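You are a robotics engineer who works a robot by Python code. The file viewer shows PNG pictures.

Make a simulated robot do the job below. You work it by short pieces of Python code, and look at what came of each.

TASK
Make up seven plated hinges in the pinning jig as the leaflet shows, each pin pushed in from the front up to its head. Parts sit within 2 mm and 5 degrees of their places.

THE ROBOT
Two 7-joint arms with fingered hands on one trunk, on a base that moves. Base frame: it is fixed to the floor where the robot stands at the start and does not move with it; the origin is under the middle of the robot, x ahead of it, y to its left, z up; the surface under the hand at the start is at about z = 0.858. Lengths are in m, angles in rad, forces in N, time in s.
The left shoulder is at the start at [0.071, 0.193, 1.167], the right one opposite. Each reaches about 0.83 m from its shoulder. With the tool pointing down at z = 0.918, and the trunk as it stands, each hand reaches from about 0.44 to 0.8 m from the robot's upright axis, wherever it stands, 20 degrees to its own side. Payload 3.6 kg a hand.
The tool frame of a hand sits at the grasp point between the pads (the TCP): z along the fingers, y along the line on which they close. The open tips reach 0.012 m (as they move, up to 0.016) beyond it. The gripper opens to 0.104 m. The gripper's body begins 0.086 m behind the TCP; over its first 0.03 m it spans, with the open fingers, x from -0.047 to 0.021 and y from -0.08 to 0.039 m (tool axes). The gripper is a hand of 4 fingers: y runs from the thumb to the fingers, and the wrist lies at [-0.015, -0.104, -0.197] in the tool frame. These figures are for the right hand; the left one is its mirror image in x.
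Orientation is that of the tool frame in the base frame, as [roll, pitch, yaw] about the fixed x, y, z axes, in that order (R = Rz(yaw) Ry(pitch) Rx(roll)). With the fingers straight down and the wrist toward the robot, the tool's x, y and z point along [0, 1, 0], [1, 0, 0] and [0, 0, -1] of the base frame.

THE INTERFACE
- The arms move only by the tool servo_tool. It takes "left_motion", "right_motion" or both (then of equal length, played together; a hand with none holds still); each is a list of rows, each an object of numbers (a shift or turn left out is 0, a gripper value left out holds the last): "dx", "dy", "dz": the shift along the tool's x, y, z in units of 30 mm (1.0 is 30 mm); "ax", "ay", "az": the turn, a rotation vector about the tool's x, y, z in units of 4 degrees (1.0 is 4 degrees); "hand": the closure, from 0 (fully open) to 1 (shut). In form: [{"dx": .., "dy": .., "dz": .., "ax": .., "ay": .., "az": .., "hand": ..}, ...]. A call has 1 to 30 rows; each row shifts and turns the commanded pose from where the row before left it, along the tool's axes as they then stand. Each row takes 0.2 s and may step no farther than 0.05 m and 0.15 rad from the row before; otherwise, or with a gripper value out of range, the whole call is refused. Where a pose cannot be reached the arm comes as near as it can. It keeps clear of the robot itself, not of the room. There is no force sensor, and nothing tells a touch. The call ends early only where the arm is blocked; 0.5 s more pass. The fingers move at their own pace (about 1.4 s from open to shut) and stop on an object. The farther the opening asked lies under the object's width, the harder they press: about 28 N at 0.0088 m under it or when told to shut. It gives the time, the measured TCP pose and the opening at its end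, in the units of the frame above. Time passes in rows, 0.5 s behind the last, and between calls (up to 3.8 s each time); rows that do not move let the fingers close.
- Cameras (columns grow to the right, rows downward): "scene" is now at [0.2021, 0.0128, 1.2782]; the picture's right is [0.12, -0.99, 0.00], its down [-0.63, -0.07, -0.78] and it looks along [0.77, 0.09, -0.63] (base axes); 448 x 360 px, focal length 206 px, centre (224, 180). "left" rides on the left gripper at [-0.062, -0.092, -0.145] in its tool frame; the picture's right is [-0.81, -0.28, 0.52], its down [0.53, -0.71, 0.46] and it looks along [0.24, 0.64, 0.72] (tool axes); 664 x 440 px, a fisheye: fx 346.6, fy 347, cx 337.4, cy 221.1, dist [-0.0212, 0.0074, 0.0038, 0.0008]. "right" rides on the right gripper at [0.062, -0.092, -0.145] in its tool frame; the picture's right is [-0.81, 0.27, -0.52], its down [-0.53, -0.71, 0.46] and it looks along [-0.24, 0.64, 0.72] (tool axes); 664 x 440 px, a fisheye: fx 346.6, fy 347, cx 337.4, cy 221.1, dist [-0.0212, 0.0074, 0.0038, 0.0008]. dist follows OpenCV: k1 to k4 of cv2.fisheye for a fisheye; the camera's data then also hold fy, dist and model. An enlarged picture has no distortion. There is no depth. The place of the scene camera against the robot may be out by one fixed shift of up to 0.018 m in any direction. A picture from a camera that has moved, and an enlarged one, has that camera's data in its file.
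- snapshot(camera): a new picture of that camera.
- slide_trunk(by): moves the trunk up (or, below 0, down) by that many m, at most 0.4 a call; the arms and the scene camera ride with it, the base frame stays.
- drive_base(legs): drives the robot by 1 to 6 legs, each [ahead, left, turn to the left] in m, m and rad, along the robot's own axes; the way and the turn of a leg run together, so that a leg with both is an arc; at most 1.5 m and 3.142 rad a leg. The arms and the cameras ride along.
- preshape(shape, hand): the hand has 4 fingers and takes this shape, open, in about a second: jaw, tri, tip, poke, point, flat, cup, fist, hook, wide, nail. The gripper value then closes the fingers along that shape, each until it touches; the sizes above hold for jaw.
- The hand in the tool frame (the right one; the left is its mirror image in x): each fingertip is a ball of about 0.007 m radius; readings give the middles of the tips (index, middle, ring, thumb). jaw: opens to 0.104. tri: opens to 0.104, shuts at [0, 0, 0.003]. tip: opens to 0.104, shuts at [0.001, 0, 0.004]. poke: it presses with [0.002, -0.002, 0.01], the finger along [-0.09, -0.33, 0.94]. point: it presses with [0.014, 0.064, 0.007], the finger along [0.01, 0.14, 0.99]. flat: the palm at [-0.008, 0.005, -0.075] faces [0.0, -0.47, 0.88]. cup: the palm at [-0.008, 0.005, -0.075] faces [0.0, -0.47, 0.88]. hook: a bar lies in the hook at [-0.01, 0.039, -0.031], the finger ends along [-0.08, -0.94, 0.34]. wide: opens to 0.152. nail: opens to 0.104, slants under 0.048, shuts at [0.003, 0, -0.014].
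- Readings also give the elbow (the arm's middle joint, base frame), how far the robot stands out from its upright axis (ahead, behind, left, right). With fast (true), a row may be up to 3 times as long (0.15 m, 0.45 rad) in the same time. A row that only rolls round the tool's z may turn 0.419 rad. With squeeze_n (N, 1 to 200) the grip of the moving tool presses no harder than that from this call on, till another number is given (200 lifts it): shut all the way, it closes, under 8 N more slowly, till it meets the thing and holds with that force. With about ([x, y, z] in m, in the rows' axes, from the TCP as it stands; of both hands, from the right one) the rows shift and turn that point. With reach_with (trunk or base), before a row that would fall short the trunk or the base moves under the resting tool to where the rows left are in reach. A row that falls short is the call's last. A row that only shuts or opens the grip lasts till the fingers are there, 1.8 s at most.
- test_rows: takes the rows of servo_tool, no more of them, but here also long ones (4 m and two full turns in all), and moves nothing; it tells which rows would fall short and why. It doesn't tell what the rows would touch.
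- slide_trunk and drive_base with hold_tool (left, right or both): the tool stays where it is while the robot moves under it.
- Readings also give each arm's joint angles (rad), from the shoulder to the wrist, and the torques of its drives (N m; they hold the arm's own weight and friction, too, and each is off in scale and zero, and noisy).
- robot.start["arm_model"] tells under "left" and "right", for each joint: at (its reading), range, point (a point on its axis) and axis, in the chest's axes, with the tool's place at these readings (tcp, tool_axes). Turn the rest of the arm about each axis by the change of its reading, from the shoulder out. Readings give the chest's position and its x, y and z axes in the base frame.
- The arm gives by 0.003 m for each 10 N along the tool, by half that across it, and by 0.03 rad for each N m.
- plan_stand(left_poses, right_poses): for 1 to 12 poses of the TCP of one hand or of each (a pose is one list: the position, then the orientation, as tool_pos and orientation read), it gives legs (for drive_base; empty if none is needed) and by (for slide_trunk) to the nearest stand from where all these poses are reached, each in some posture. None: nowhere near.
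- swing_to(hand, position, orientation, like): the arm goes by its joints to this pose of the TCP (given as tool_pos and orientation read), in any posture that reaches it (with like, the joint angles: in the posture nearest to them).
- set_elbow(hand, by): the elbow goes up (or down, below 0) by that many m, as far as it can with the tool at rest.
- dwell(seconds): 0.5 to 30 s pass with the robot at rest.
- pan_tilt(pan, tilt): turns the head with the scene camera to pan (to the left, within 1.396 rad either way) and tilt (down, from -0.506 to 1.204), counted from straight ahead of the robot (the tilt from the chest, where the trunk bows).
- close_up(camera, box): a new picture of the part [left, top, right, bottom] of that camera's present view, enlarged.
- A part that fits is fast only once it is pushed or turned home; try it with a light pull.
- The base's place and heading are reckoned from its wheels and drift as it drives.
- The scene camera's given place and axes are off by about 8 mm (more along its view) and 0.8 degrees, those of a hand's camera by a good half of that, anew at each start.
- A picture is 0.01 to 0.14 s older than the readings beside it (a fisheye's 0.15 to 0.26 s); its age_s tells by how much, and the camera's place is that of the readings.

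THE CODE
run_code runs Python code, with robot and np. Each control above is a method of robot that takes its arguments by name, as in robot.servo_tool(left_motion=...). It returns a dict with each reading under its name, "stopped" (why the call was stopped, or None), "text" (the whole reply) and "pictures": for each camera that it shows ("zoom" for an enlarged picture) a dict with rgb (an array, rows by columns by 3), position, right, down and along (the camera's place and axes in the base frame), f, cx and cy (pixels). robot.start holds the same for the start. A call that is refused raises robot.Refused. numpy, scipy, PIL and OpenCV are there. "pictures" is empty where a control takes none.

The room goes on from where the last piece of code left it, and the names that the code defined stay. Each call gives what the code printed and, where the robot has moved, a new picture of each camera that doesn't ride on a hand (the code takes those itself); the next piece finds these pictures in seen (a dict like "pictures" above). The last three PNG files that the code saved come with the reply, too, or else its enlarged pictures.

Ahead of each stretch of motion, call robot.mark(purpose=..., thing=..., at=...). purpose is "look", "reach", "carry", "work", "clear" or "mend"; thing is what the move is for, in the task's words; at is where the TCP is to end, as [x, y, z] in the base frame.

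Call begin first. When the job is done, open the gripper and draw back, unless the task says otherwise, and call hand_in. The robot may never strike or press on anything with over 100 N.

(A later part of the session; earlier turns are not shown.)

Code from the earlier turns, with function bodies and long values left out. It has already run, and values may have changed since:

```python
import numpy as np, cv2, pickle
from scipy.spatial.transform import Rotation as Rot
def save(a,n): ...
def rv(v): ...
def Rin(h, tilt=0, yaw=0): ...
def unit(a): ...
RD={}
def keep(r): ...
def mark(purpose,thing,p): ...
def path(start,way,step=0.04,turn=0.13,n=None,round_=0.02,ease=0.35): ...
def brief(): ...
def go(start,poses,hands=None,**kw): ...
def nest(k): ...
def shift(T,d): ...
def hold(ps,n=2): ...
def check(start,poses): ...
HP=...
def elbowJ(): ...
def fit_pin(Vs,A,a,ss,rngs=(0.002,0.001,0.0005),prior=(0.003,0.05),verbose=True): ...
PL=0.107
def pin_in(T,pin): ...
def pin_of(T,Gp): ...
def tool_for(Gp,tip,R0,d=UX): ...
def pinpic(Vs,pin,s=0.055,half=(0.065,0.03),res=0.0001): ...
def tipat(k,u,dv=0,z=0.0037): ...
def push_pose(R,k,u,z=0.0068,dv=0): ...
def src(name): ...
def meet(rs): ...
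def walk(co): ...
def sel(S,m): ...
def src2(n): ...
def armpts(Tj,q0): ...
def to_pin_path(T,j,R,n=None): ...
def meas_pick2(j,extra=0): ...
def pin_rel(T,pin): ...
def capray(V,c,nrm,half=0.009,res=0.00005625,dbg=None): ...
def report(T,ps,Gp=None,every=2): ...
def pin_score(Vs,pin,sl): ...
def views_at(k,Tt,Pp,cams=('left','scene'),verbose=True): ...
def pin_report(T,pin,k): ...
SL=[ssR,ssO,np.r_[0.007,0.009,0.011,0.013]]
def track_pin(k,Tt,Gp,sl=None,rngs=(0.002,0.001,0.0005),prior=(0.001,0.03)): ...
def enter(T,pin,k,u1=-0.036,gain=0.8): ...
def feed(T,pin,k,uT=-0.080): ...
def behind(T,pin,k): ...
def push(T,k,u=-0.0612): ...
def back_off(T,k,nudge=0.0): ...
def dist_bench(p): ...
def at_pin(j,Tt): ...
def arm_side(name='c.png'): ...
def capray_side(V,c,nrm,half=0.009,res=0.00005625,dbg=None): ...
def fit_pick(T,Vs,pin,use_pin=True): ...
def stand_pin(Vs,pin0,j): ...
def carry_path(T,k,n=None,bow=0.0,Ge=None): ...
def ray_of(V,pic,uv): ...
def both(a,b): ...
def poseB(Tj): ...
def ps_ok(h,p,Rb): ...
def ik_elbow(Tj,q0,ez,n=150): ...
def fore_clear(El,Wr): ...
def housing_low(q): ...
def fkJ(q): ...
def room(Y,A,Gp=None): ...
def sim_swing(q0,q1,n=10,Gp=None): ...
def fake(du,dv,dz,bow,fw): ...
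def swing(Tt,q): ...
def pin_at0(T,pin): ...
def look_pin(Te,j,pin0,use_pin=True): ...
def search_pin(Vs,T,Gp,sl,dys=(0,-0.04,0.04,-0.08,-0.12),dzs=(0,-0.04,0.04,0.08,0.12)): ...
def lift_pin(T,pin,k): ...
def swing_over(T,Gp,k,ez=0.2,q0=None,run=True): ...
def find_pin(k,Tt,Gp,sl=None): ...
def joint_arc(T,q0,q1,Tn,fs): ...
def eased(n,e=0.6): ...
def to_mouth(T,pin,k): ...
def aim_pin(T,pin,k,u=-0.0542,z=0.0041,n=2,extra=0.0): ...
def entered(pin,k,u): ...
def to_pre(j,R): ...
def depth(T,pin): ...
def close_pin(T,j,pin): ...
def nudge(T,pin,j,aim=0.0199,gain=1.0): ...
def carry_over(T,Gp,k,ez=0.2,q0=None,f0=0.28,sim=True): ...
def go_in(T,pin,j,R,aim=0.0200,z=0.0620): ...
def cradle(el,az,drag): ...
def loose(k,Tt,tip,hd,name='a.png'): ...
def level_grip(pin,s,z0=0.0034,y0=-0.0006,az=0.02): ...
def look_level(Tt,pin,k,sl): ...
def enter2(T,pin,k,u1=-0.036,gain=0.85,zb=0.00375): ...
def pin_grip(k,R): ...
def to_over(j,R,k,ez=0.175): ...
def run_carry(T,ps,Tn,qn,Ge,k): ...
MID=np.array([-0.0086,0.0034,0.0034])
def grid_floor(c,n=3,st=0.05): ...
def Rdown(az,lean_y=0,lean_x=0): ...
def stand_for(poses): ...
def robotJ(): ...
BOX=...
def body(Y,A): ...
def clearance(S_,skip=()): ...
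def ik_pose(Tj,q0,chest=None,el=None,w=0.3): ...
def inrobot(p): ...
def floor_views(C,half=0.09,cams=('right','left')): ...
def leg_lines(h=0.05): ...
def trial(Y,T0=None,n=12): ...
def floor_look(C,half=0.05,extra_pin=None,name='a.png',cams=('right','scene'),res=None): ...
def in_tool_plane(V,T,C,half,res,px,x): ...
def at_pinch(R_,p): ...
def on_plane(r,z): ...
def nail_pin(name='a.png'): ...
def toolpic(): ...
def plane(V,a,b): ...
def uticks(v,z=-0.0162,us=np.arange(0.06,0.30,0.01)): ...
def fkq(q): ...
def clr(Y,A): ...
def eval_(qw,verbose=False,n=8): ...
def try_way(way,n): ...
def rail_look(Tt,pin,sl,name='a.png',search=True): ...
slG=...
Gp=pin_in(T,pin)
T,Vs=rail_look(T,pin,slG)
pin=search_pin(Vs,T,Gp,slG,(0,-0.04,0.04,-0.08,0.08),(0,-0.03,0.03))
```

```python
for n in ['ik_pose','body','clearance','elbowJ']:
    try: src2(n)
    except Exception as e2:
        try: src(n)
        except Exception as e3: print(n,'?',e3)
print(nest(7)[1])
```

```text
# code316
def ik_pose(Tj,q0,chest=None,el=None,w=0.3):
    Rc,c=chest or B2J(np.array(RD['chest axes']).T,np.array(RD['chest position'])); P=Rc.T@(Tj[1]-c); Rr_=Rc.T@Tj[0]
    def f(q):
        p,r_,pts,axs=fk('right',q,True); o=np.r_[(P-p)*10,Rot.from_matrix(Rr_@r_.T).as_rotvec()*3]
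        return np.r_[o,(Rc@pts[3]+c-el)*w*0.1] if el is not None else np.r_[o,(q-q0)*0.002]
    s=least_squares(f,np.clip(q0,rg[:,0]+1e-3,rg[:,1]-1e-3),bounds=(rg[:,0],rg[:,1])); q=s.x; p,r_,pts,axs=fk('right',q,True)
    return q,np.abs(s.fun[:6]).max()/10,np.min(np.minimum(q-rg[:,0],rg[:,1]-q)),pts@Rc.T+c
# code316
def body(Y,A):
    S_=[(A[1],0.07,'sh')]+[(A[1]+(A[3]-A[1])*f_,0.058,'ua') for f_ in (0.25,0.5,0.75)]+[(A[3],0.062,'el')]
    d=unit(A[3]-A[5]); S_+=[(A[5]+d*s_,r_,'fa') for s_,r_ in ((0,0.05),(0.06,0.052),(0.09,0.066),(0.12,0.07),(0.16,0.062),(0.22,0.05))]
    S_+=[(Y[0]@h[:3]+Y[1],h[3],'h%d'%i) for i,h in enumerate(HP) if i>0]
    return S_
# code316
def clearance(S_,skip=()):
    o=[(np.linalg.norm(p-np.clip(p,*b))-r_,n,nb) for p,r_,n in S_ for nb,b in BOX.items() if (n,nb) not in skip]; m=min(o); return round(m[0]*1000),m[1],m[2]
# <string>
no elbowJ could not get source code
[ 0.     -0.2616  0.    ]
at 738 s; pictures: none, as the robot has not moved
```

```python
print({k:(np.round(np.array(v)*1000).tolist()) for k,v in BOX.items()}); print(np.round(np.array(HP)*1000))
Gp=pin_in(T,pin)
Tl=shift(T,[-0.004,0,0.036])
Tt=tool_for(Gp,tipat(7,0.035,0,0.05),Rin('right'))
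Tm=tool_for(Gp,tipat(7,-0.0552,0,0.0041),Rin('right'))
Tin=tool_for(Gp,tipat(7,-0.009,0,0.0041),Rin('right'))
Tpp=push_pose(Rin('right'),7,-0.061)
way=[Tl,(Rin('right'),np.array([0.06,-0.17,0.062])),Tt,shift(Tm,[0.012,0,0.034]),Tm,Tin,push_pose(Rin('right'),7,-0.13),Tpp]
q=np.array(RD['right_joint angles'])
ps=path(T,way,step=0.025,round_=0.0)
for Y in ps:
    q,e,mg,A=ik_pose(Y,q)
    S_=body(Y,A)
    pl=min((np.linalg.norm(p-np.clip(p,*b))-r_,n,nb) for p,r_,n in S_ for nb,b in BOX.items() if nb not in('bench','jig','top') and 'h' != n[0]) 
    print((Y[1]*1000).round(),round(e*1000,1),round(mg,2),(A[3]*1000).round(),clearance(S_),round(pl[0]*1000),pl[1:])
```

```text
{'top': [[-71.0, -900.0, -75.0], [600.0, 1600.0, -26.0]], 'jig': [[-58.0, -315.0, -30.0], [58.0, 315.0, 14.0]], 'plunger': [[-10.0, -410.0, 0.0], [16.0, -385.0, 126.0]], 'leg': [[-20.0, 267.0, -885.0], [18.0, 306.0, -50.0]], 'leg2': [[-20.0, 372.0, -885.0], [18.0, 410.0, -50.0]], 'shelf': [[50.0, -600.0, -650.0], [600.0, 300.0, -600.0]], 'block': [[75.0, -296.0, -30.0], [355.0, -255.0, 6.0]]}
[[ -15. -104. -197.   45.]
 [  62.  -92. -145.   25.]
 [ -35.   35.  -70.   12.]
 [ -35.   35.  -25.   12.]
 [  10.   35.  -50.   14.]
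 [ -15.  -50. -125.   35.]
 [   0.  -50.  -50.   20.]
 [   0.    0.    3.   10.]]
[ 136. -103.    5.] 0.0 0.6 [-106. -337.  166.] (18, 'h7', 'top') 49 ('fa', 'plunger')
[ 135. -103.   21.] 0.0 0.57 [-105. -340.  171.] (34, 'h7', 'top') 50 ('fa', 'plunger')
[ 126. -110.   30.] 0.0 0.55 [-108. -353.  169.] (43, 'h7', 'top') 45 ('fa', 'plunger')
[ 113. -122.   37.] 0.0 0.53 [-115. -370.  164.] (37, 'fa', 'plunger') 37 ('fa', 'plunger')
[  99. -135.   43.] 0.0 0.52 [-122. -387.  161.] (33, 'fa', 'plunger') 33 ('fa', 'plunger')
[  85. -148.   50.] 0.0 0.5 [-131. -404.  158.] (27, 'fa', 'plunger') 27 ('fa', 'plunger')
[  69. -161.   57.] 0.0 0.48 [-140. -421.  156.] (25, 'fa', 'plunger') 25 ('fa', 'plunger')
[  54. -176.   61.] 0.0 0.47 [-151. -438.  154.] (26, 'fa', 'plunger') 26 ('fa', 'plunger')
[  37. -192.   60.] 0.0 0.48 [-165. -456.  151.] (24, 'fa', 'plunger') 24 ('fa', 'plunger')
[  20. -208.   58.] 0.0 0.48 [-181. -474.  149.] (27, 'fa', 'plunger') 27 ('fa', 'plunger')
[   3. -224.   57.] 0.0 0.49 [-199. -492.  149.] (30, 'h7', 'jig') 36 ('fa', 'plunger')
[ -15. -241.   55.] 0.0 0.51 [-218. -510.  152.] (29, 'h7', 'jig') 46 ('fa', 'plunger')
[ -33. -258.   54.] 0.0 0.54 [-238. -527.  157.] (27, 'h7', 'jig') 58 ('fa', 'plunger')
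[ -56. -261.   50.] 0.0 0.45 [-257. -540.  161.] (24, 'h7', 'jig') 72 ('fa', 'plunger')
[ -80. -261.   47.] 0.0 0.35 [-275. -551.  166.] (28, 'h7', 'jig') 83 ('fa', 'plunger')
[-104. -261.   43.] 0.0 0.26 [-293. -562.  176.] (43, 'h7', 'jig') 92 ('fa', 'plunger')
[-119. -261.   29.] 0.0 0.22 [-307. -569.  180.] (37, 'h3', 'jig') 90 ('fa', 'plunger')
[-125. -261.    8.] 0.0 0.22 [-315. -570.  178.] (27, 'h3', 'jig') 81 ('fa', 'plunger')
[-102. -261.    8.] 0.0 0.3 [-299. -560.  165.] (10, 'h3', 'jig') 64 ('fa', 'plunger')
[ -80. -261.    8.] 0.0 0.38 [-285. -550.  156.] (8, 'h3', 'jig') 50 ('fa', 'plunger')
[-102. -262.    9.] 0.0 0.31 [-299. -561.  166.] (11, 'h3', 'jig') 64 ('fa', 'plunger')
[-122. -264.    9.] 0.0 0.24 [-313. -570.  179.] (25, 'h3', 'jig') 78 ('fa', 'plunger')
[-135. -265.   10.] 0.0 0.19 [-322. -576.  189.] (36, 'h3', 'jig') 88 ('fa', 'plunger')
[-117. -265.   10.] 0.0 0.26 [-310. -568.  177.] (21, 'h3', 'jig') 74 ('fa', 'plunger')
[-100. -265.   10.] 0.0 0.32 [-298. -561.  167.] (11, 'h3', 'jig') 62 ('fa', 'plunger')
[ -84. -265.   10.] 0.0 0.38 [-287. -554.  160.] (10, 'h3', 'jig') 52 ('fa', 'plunger')
[ -70. -265.   10.] 0.0 0.44 [-277. -547.  155.] (2, 'h7', 'jig') 44 ('fa', 'plunger')
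at 738 s; pictures: none, as the robot has not moved
```

```python
Gp=pin_in(T,pin)
Tt=tool_for(Gp,tipat(7,0.035,0,0.05),Rin('right'))
mark('carry','last pin to hinge 7',Tt[1])
Tl=shift(T,[-0.003,0,0.036])
ps=[shift(T,[0,0,z]) for z in (0.002,0.007)]+[shift(T,[-0.001,0,0.016]),shift(T,[-0.002,0,0.027]),Tl]
go(T,hold(ps,3)); brief()
T,Vs=rail_look(Tl,pin_of(Tl,Gp),slG)
pin=search_pin(Vs,T,Gp,slG,(0,-0.04,0.04),(0,-0.04,0.04,0.08)); pin_rel(T,pin); print(pin)
save(pinpic(Vs,pin,half=(0.075,0.035),res=0.00013),'a.png')
```

```text
t 739.5 tcpJ [ 136.1 -102.6   28.9] rpy [179.6   0.1 179.8] w 0.0011 q [1.623, 0.255, -0.845, 1.054, 1.422, -1.454, -0.97]
 tips [[0.0086, 0.007, 0.0039], [-0.0084, 0.0063, 0.0043], [-0.0259, -0.0036, -0.0662], [-0.0004, -0.0092, 0.0032]]
right n 1466 in 1265 med 0.079 rot [-1.8  1.4 -0.4] shift [-0.    0.79  0.33] sd [0.08 0.03 0.06]
tool err [-0.17  0.5   0.08] [-0.03  0.01 -0.  ]
vs reading [-1.32 -0.5  -0.31] [-0.1   0.08 -0.03]
score 50 of 61
pin [('right', 10, 7, 4.74), ('left', 16, 13, 4.74), ('scene', 30, 26, 4.94)]
pin in tool at x=0 [ 0.   -1.04  3.26] [-0.999 -0.011  0.045] head x 36.3
(array([ 0.0984, -0.1033,  0.025 ]), array([ 0.9989, -0.0147, -0.0441]))
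at 740 s; pictures: scene, a.png
```

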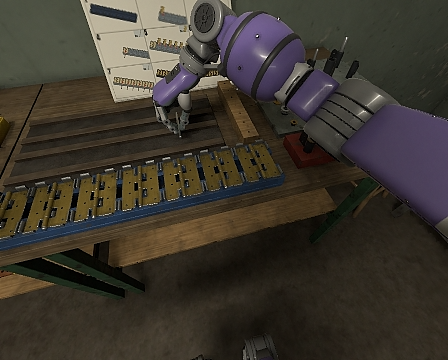

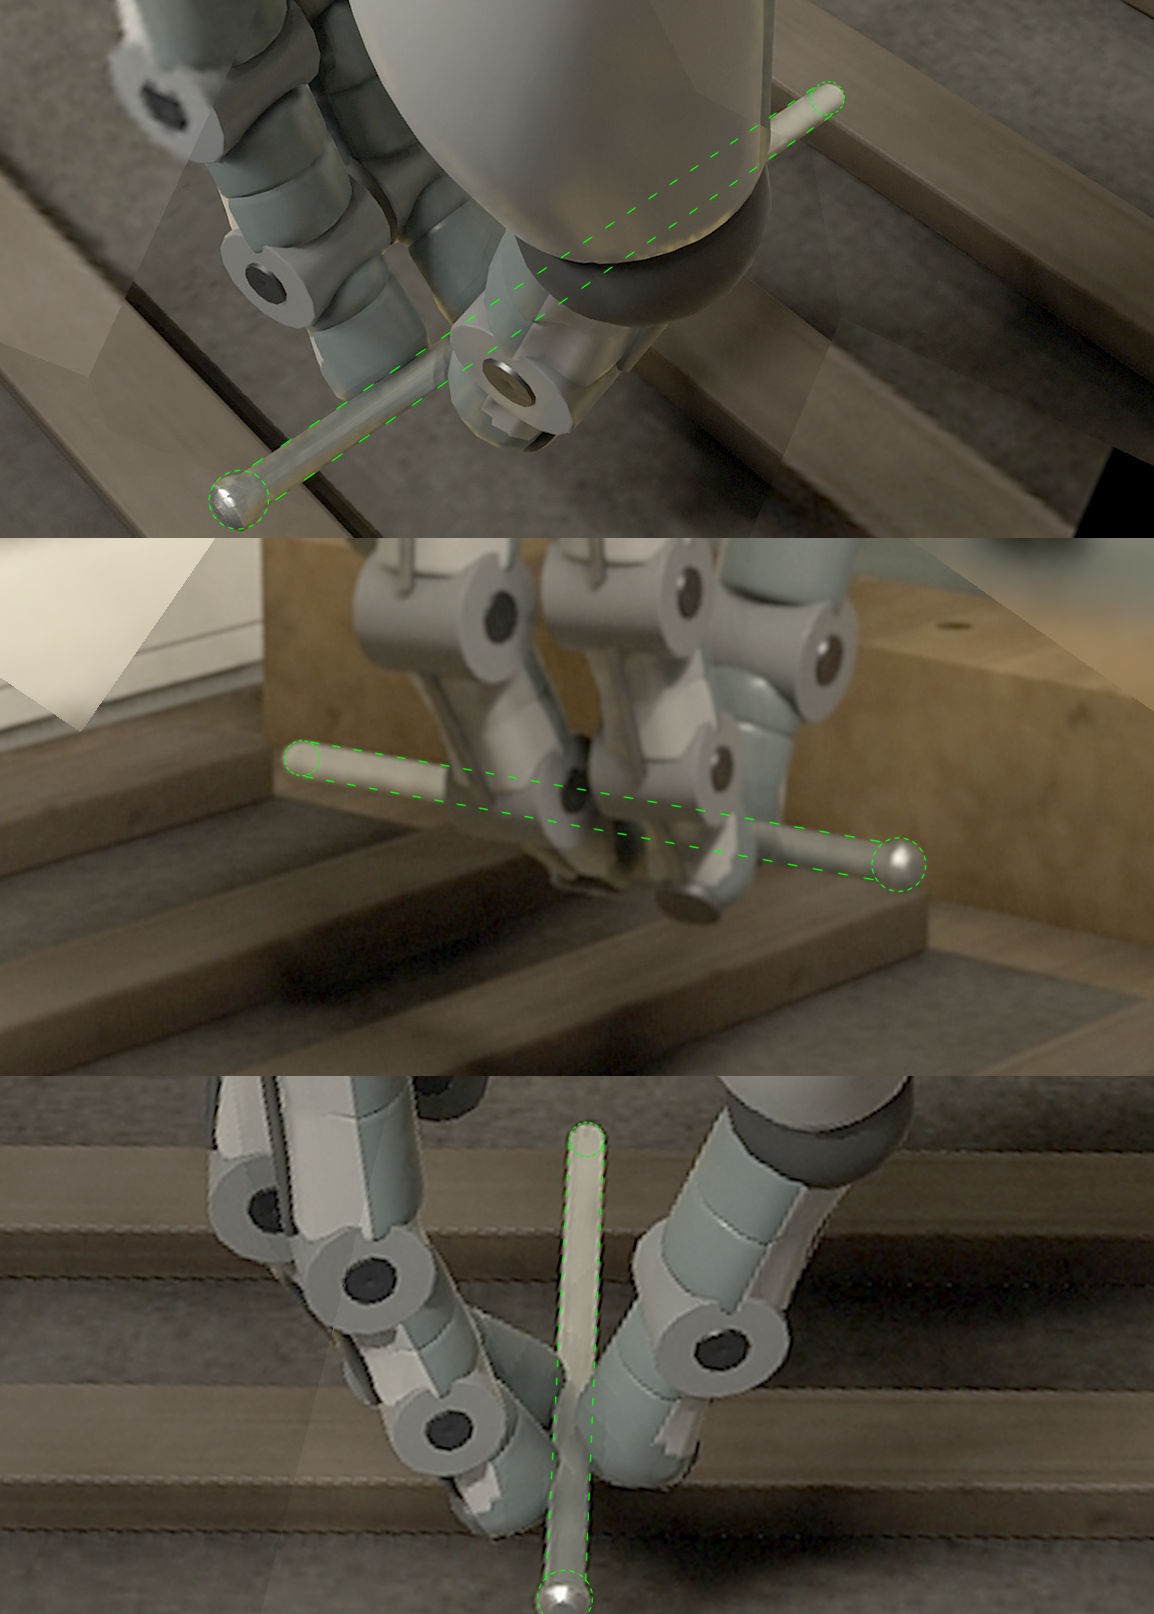

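```python
G1=pin_in(T,pin)
r=keep(robot.dwell(seconds=1.0)); brief()
T,Vs=rail_look(T,pin,slG)
pin=fit_pin(Vs,*pin_of(T,G1),slG,(0.0015,0.0006),(0.002,0.05)); pin_rel(T,pin); print(pin)
```

```text
t 740.5 tcpJ [ 136.1 -102.5   28.8] rpy [179.6   0.1 179.9] w 0.0011 q [1.623, 0.255, -0.845, 1.054, 1.422, -1.454, -0.97]
 tips [[0.0086, 0.007, 0.0039], [-0.0084, 0.0063, 0.0043], [-0.0259, -0.0036, -0.0662], [-0.0004, -0.0092, 0.0032]]
right n 1442 in 1252 med 0.080 rot [-1.8  1.1 -0.9] shift [0.11 0.56 0.18] sd [0.08 0.03 0.06]
tool err [ 0.03  0.24 -0.05] [-0.   -0.02  0.03]
vs reading [-1.36 -0.38 -0.26] [-0.1   0.06 -0.05]
pin [('right', 11, 7, 4.69), ('left', 16, 11, 4.87), ('scene', 31, 26, 4.94)]
pin in tool at x=0 [ 0.   -1.11  3.3 ] [-0.999 -0.013  0.046] head x 36.3
(array([ 0.0984, -0.1031,  0.025 ]), array([ 0.9989, -0.0159, -0.0451]))
at 741 s; pictures: scene, 7305_zoom.png, 7306_zoom.png, 7307_zoom.png
```

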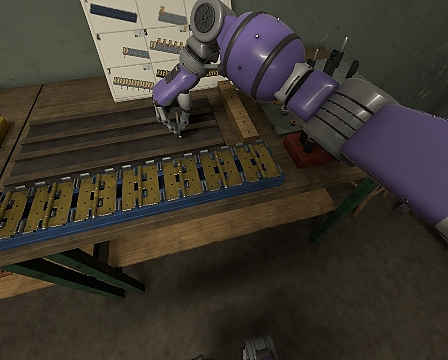

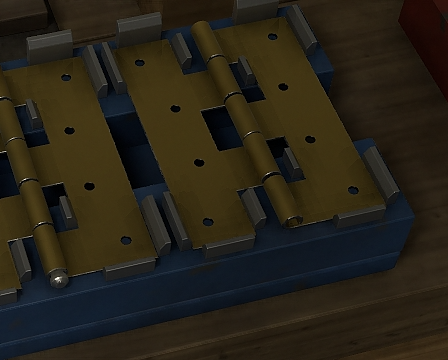

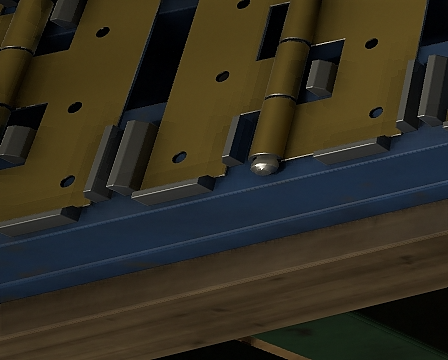

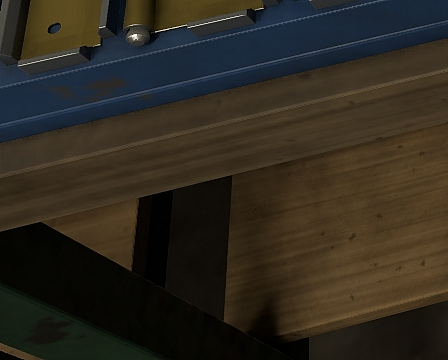

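```python
Gp=pin_in(T,pin)
Tt=tool_for(Gp,tipat(7,0.020,0,0.045),Rin('right'))
def mixR(f): return T[0]@rv(Rot.from_matrix(T[0].T@Tt[0]).as_rotvec()*f)
way=[(mixR(0.3),np.array([0.085,-0.120,0.072])),(mixR(0.55),np.array([0.02,-0.165,0.078])),(mixR(0.85),np.array([-0.032,-0.232,0.068])),Tt]
ps=path(T,way,step=0.024,round_=0.025,ease=0.8)
q=np.array(RD['right_joint angles']); cl=[]
for Y in ps:
    q,e,mg,A=ik_pose(Y,q); cl.append(clearance(body(Y,A)))
print(len(ps),cl,(Tt[1]*1000).round())
assert min(c[0] for c in cl if c[2]=='plunger')>=30 and check(T,ps)
mark('carry','last pin to hinge 7',Tt[1])
go(T,hold(ps,4)); brief(); print(elbowJ())
sl7=[np.r_[np.arange(0.008,0.040,0.003),0.097,0.1],np.r_[np.arange(0.008,0.022,0.002),np.arange(0.064,0.102,0.003)],np.r_[np.arange(0.008,0.024,0.002),np.arange(0.06,0.1,0.003)]]
T,pin,Vs=find_pin(7,Tt,Gp,sl7)
```

```text
16 [(43, 'h7', 'top'), (47, 'fa', 'plunger'), (44, 'fa', 'plunger'), (43, 'fa', 'plunger'), (43, 'fa', 'plunger'), (42, 'fa', 'plunger'), (38, 'fa', 'plunger'), (39, 'fa', 'plunger'), (41, 'fa', 'plunger'), (43, 'fa', 'plunger'), (45, 'h7', 'jig'), (42, 'h7', 'jig'), (37, 'h7', 'jig'), (30, 'h7', 'jig'), (25, 'h7', 'jig'), (22, 'h7', 'jig')] [ -51. -260.   48.]
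t 744.6 tcpJ [ -49.7 -259.5   50.3] rpy [-179.7    3.1 -179.2] w 0.0003 q [1.15, 0.998, -0.565, 2.077, 1.658, -1.424, -0.763]
 tips [[0.0097, 0.0066, 0.0045], [-0.0087, 0.0065, 0.0033], [-0.0259, -0.0036, -0.0662], [-0.0004, -0.0092, 0.0032]]
[-0.2554 -0.5407  0.1579]
tool err [-0.53  0.78 -0.59] [-0.1  -0.08 -0.09]
vs reading [-1.68 -0.45 -0.71] [ 0.15  0.39 -0.12]
score 37 of 55
pin [('right', 12, 6, 4.61), ('left', 20, 20, 5.09), ('scene', 14, 10, 4.79)]
in tool [ 0.   -0.74  3.81] [-0.9996 -0.0293  0.0018] | tip [19.41 -0.1  47.14] dir [ 0.9988 -0.0176  0.0458]
at 745 s; pictures: scene, a.png
```

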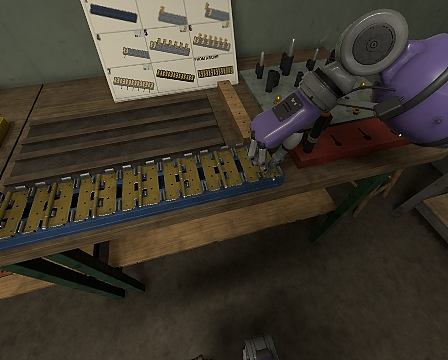

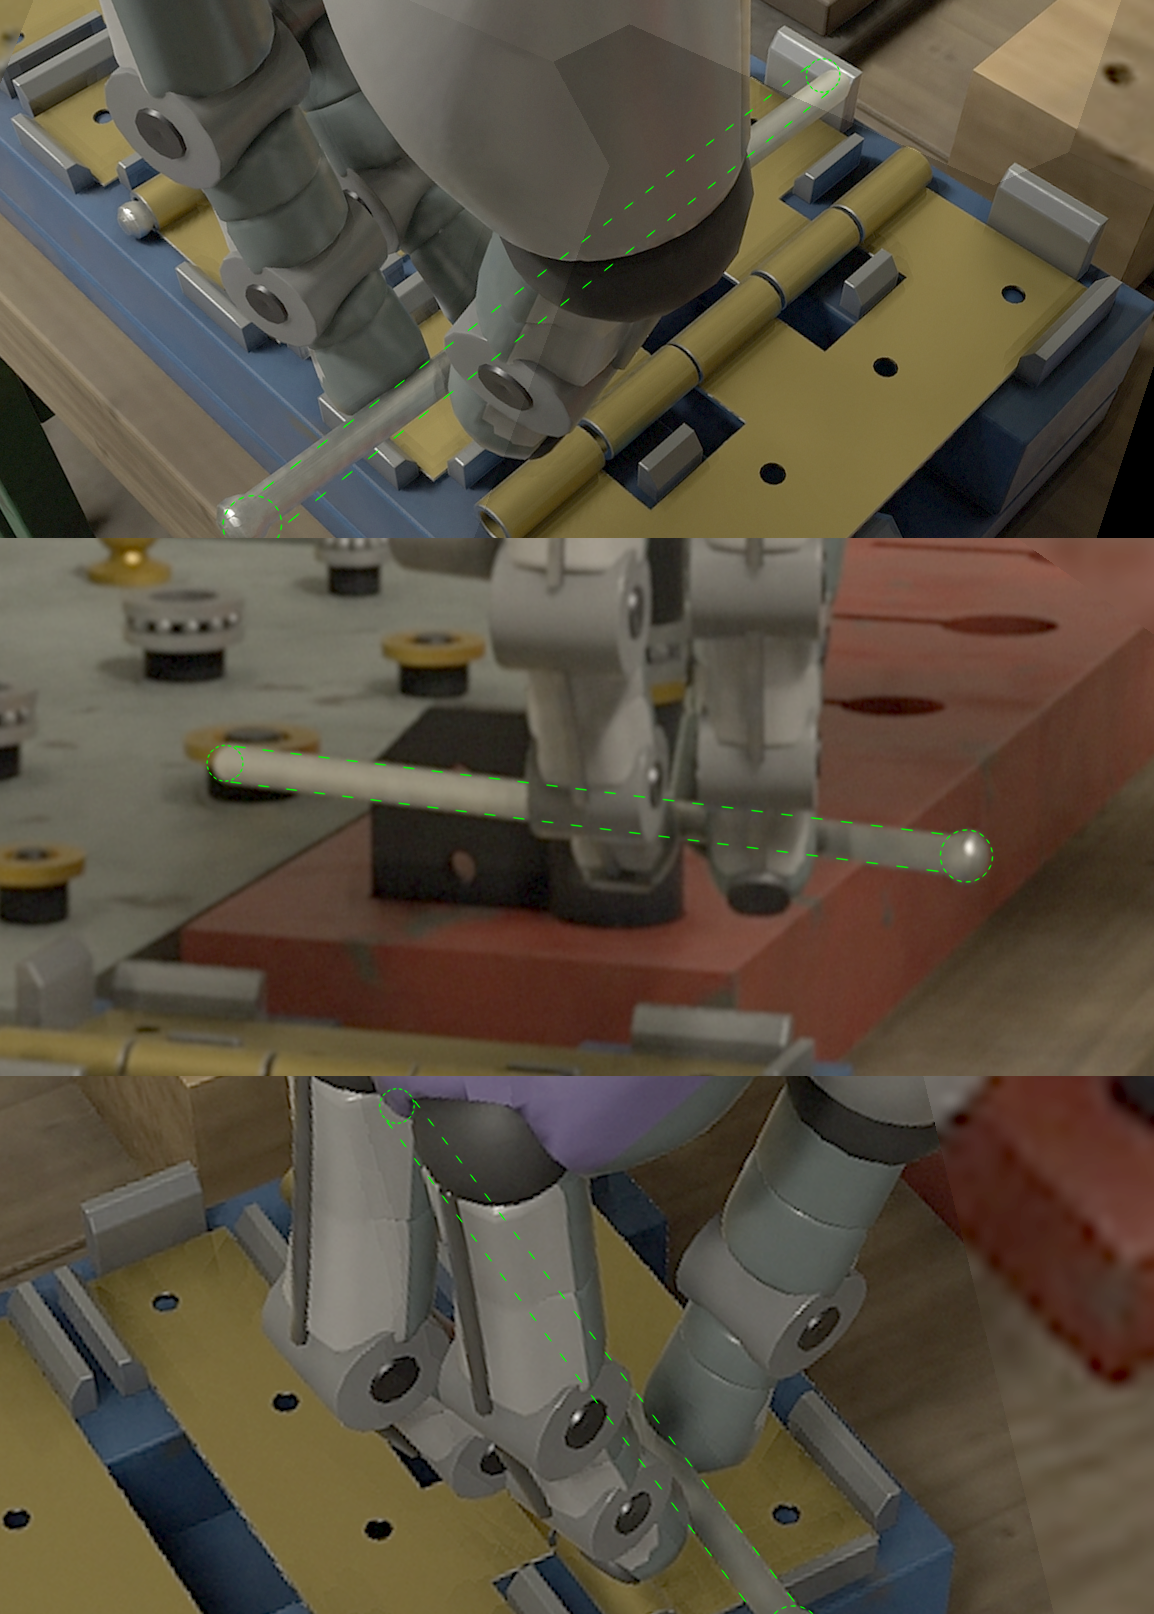

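```python
sl7=[np.r_[np.arange(0.008,0.034,0.002),0.094,0.096,0.098,0.1,0.102],np.r_[np.arange(0.008,0.020,0.002),np.arange(0.066,0.102,0.003)],np.arange(0.008,0.030,0.002)]
G2=pin_in(T,pin)
best=None
for dy in (-0.06,-0.04,-0.02,0,0.02,0.04,0.06):
    for dz in (-0.02,0,0.02):
        a=unit(G2[1]+[0,dy,dz]); piv=G2[0]+0.05*G2[1]
        try: p=fit_pin(Vs,*pin_of(T,(piv-0.05*a,a)),sl7,(0.002,0.001,0.0006),(0.002,0.05),verbose=False)
        except Exception as e: continue
        sc=pin_score(Vs,p,sl7); g=pin_in(T,p)
        print(dy,dz,sc,g[1].round(3),end=' | ')
        if best is None or sc>best[0]: best=(sc,p)
pin=fit_pin(Vs,*best[1],sl7,(0.0006,),(0.002,0.05)); pin_report(T,pin,7); pin_rel(T,pin)
save(pinpic(Vs,pin,half=(0.08,0.042),res=0.00013),'a.png')
```

```text
-0.06 -0.02 39 [-0.998 -0.056  0.018] | -0.06 0 39 [-0.998 -0.056  0.018] | -0.06 0.02 39 [-0.998 -0.056  0.018] | -0.04 -0.02 39 [-0.998 -0.056  0.018] | -0.04 0 39 [-0.998 -0.056  0.018] | -0.04 0.02 39 [-0.998 -0.056  0.018] | -0.02 -0.02 39 [-0.998 -0.056  0.018] | -0.02 0 39 [-0.998 -0.056  0.018] | -0.02 0.02 39 [-0.998 -0.056  0.018] | 0 -0.02 39 [-0.998 -0.056  0.018] | 0 0 39 [-0.998 -0.056  0.018] | 0 0.02 39 [-0.998 -0.056  0.018] | 0.02 -0.02 27 [-1.     0.007 -0.008] | 0.02 0 29 [-1.     0.006 -0.008] | 0.02 0.02 39 [-0.998 -0.056  0.018] | 0.04 -0.02 27 [-1.     0.007 -0.008] | 0.04 0 29 [-1.     0.006 -0.008] | 0.04 0.02 27 [-1.     0.007 -0.008] | 0.06 -0.02 27 [-1.     0.007 -0.008] | 0.06 0 27 [-1.     0.008 -0.009] | 0.06 0.02 28 [-1.     0.007 -0.008] | pin [('right', 18, 16, 4.64), ('left', 18, 11, 5.04), ('scene', 11, 11, 4.69)]
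in tool [ 0.   -1.02  3.43] [-0.9983 -0.0558  0.0185] | tip [19.33 -2.25 46.35] dir [ 0.9986 -0.0442  0.0292]
pin in tool at x=0 [ 0.   -1.02  3.43] [-0.998 -0.056  0.019] head x 36.4
at 745 s; pictures: a.png
```

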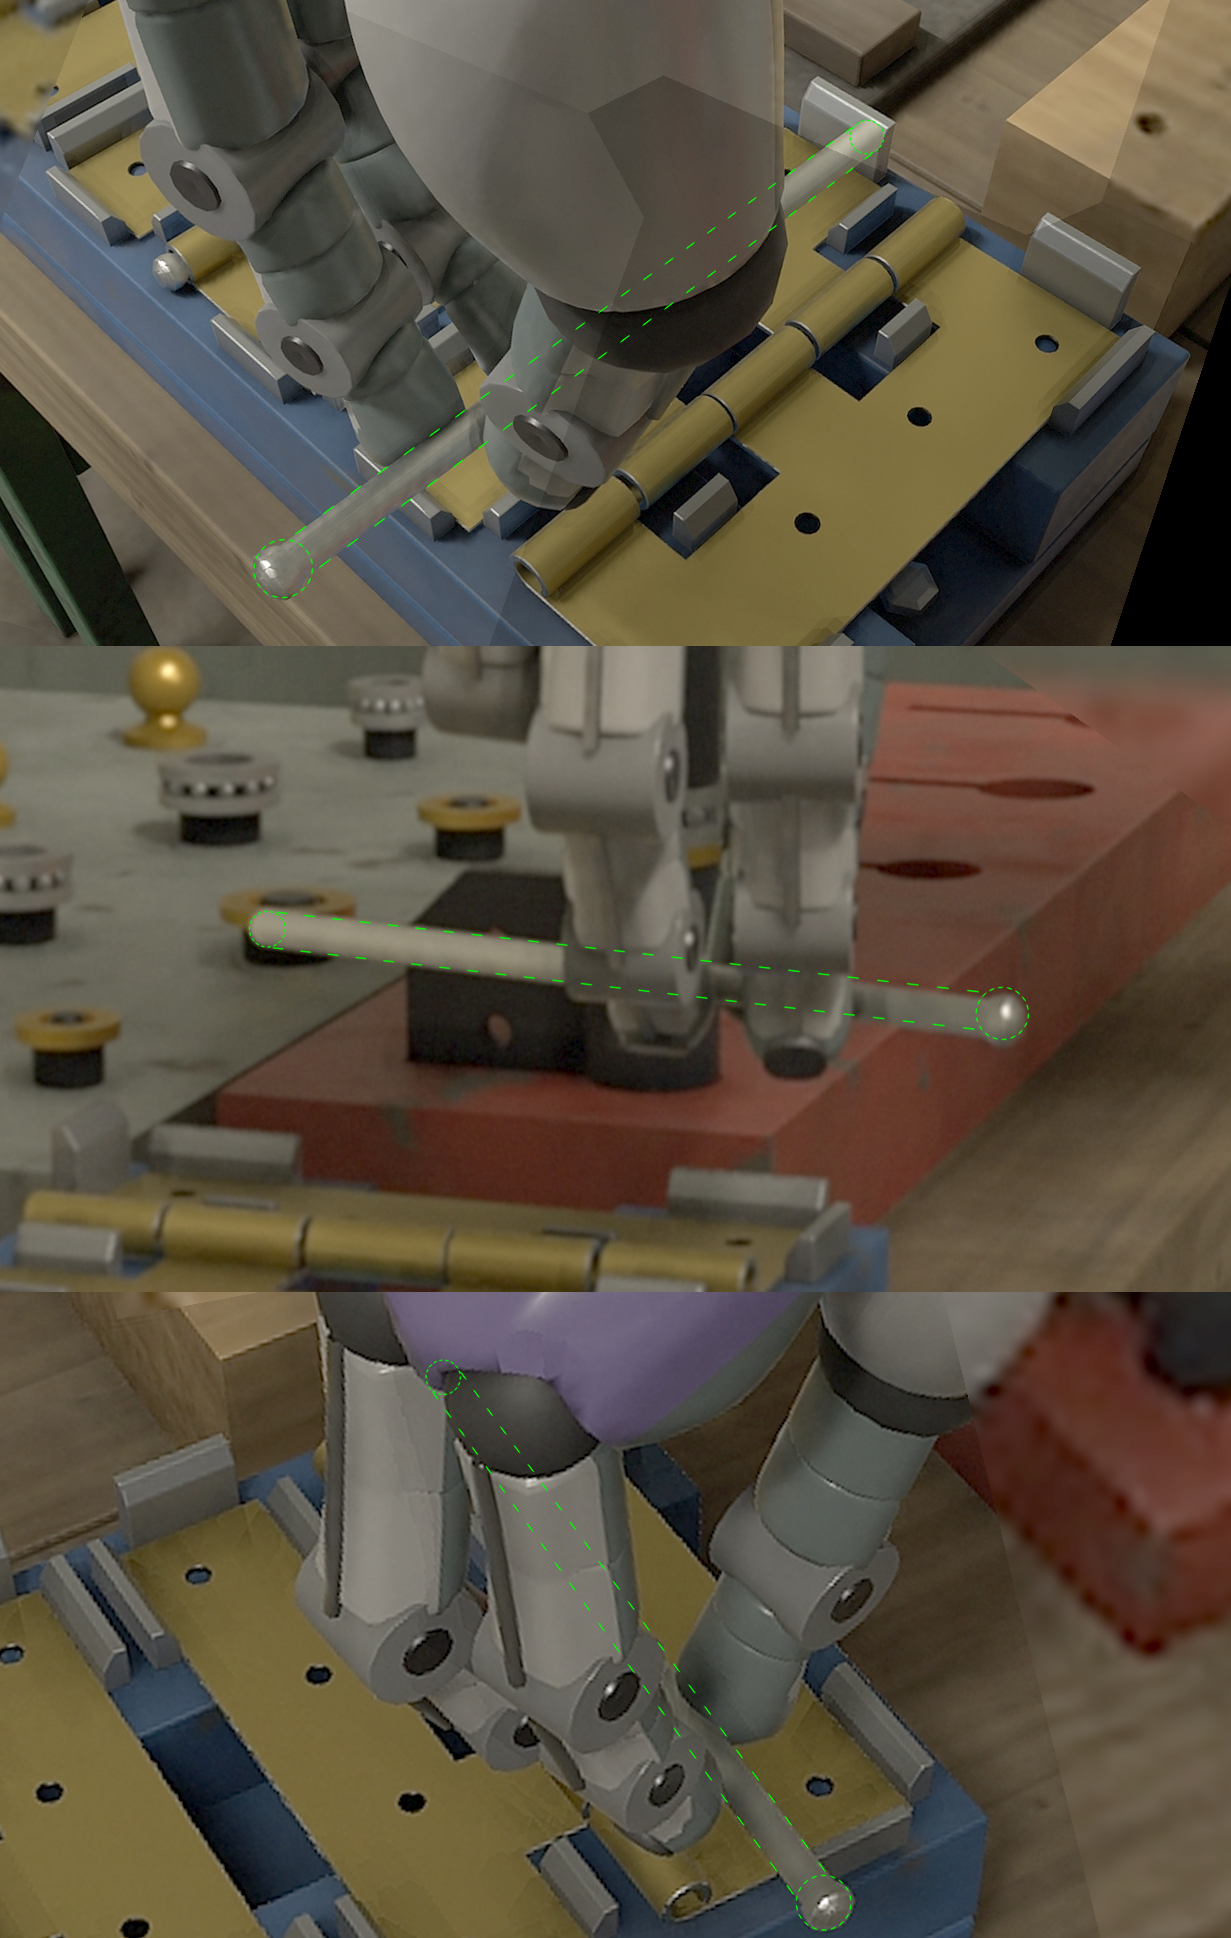

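```python
SL_old=SL; SL=[sl7[0],np.r_[np.arange(0.008,0.020,0.002),np.arange(0.063,0.102,0.003)],sl7[2]]
T,pin,Vs=to_mouth(T,pin,7)
save(pinpic(Vs,pin,half=(0.08,0.042),res=0.00013),'b.png')
```

```text
[[11.0, -2.0, 45.0], [-4.0, -1.0, 43.0], [-23.0, -1.0, 41.0], [-42.0, -0.0, 37.0], [-56.0, 0.0, 25.0], [-63.0, 0.0, 13.0], [-62.0, 0.0, 5.0], [-59.0, 0.0, 4.0], [-55.0, 0.0, 4.0]]
t 747.3 tcpJ [-125.3 -260.7    9.1] rpy [-179.7    1.2 -176.9] w 0.0007 q [0.883, 1.168, -0.529, 2.29, 1.644, -1.25, -0.78]
 tips [[0.0097, 0.0066, 0.0045], [-0.0087, 0.0065, 0.0033], [-0.0259, -0.0036, -0.0662], [-0.0004, -0.0092, 0.0032]]
elbow [-0.312  -0.568   0.1711]
tool err [-0.3  -0.34 -0.01] [-0.18 -0.01 -0.21]
vs reading [-0.89 -0.5   0.35] [ 0.05  0.11 -0.14]
pin [('right', 18, 16, 4.71), ('left', 19, 16, 4.99), ('scene', 10, 9, 4.79)]
in tool [ 0.   -0.78  4.18] [-0.9994  0.0093  0.0345] | tip [-55.63   4.23   2.2 ] dir [ 0.998   0.0614 -0.016 ]
at 747 s; pictures: scene, a.png, b.png
```

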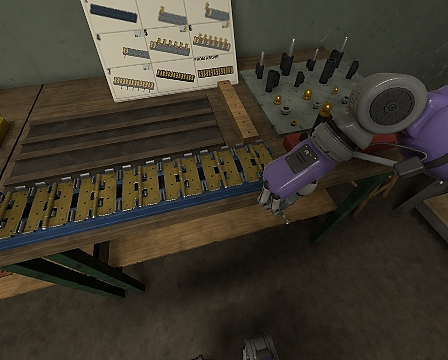

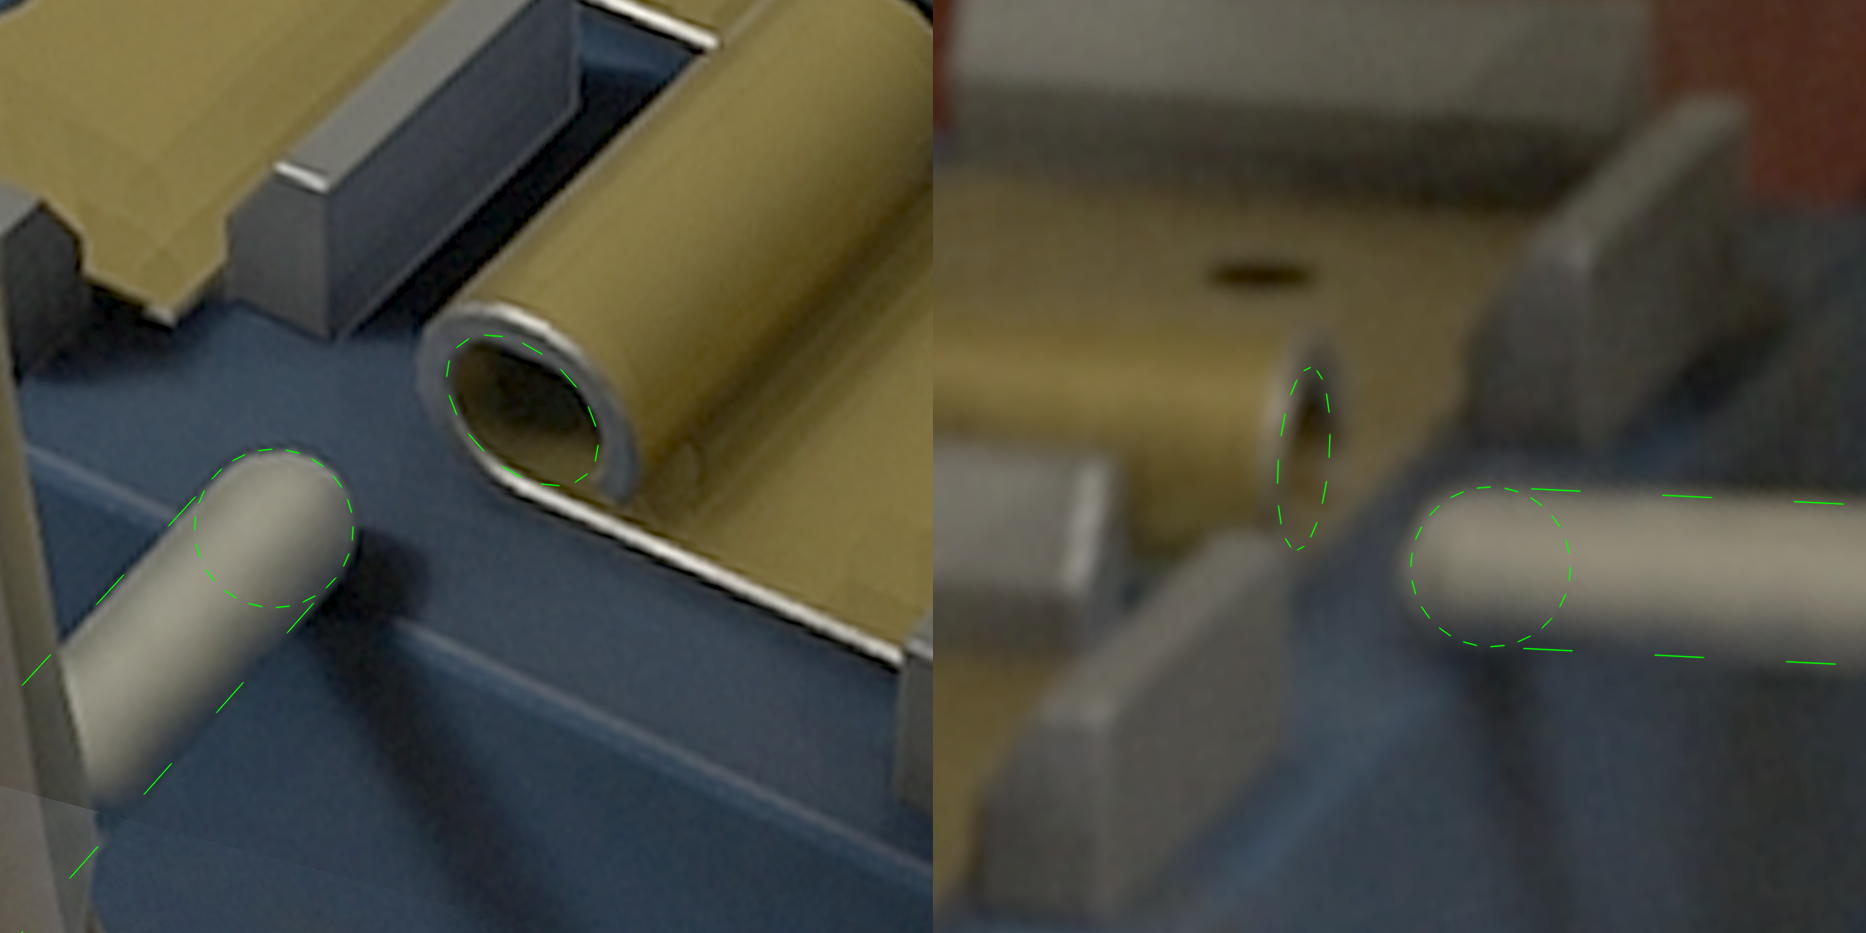

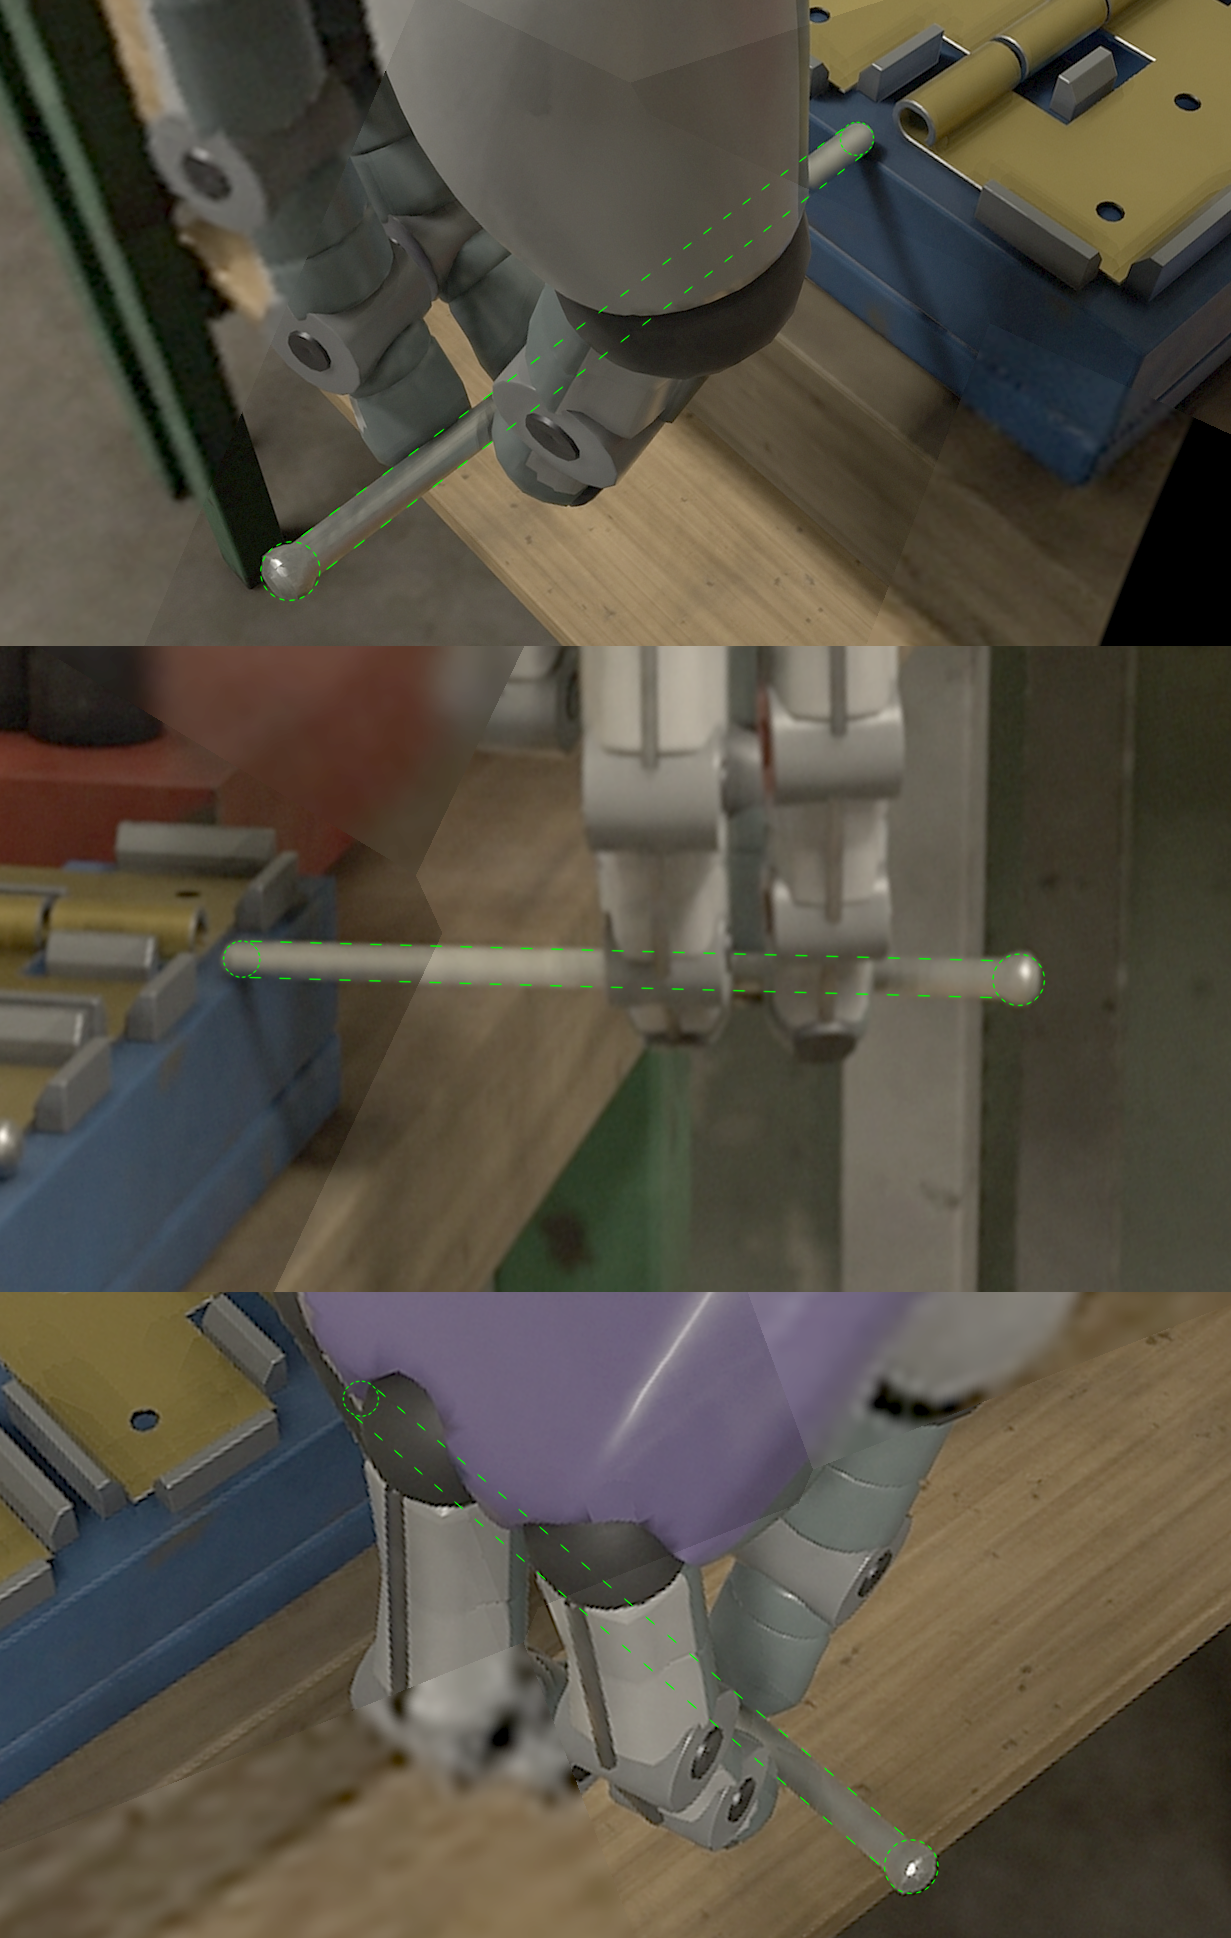

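```python
T,pin,Vs=aim_pin(T,pin,7,u=-0.0538,z=0.0041,n=3)
save(pinpic(Vs[:2],pin,half=(0.08,0.042),res=0.00013),'b.png')
```

```text
t 748.8 tcpJ [-122.2 -261.1   11.5] rpy [-180.     2.4  179.7] w 0.0001 q [0.853, 1.196, -0.511, 2.32, 1.611, -1.194, -0.726]
 tips [[0.0093, 0.0071, 0.0044], [-0.0088, 0.0073, 0.0042], [-0.0259, -0.0036, -0.0662], [-0.0004, -0.0092, 0.0032]]
tool err [0.33 0.   0.05] [ 0.16 -0.24  0.08]
vs reading [-2.04  0.02 -1.25] [-0.03  0.16 -0.15]
pin [('right', 18, 17, 4.69), ('left', 19, 17, 4.99), ('scene', 10, 9, 4.74)]
in tool [ 0.   -1.09  4.27] [-0.9993 -0.0367  0.0059] | tip [-53.55  -3.44   6.38] dir [ 0.9985 -0.0445  0.0328]
at 749 s; pictures: scene, a.png, b.png
```

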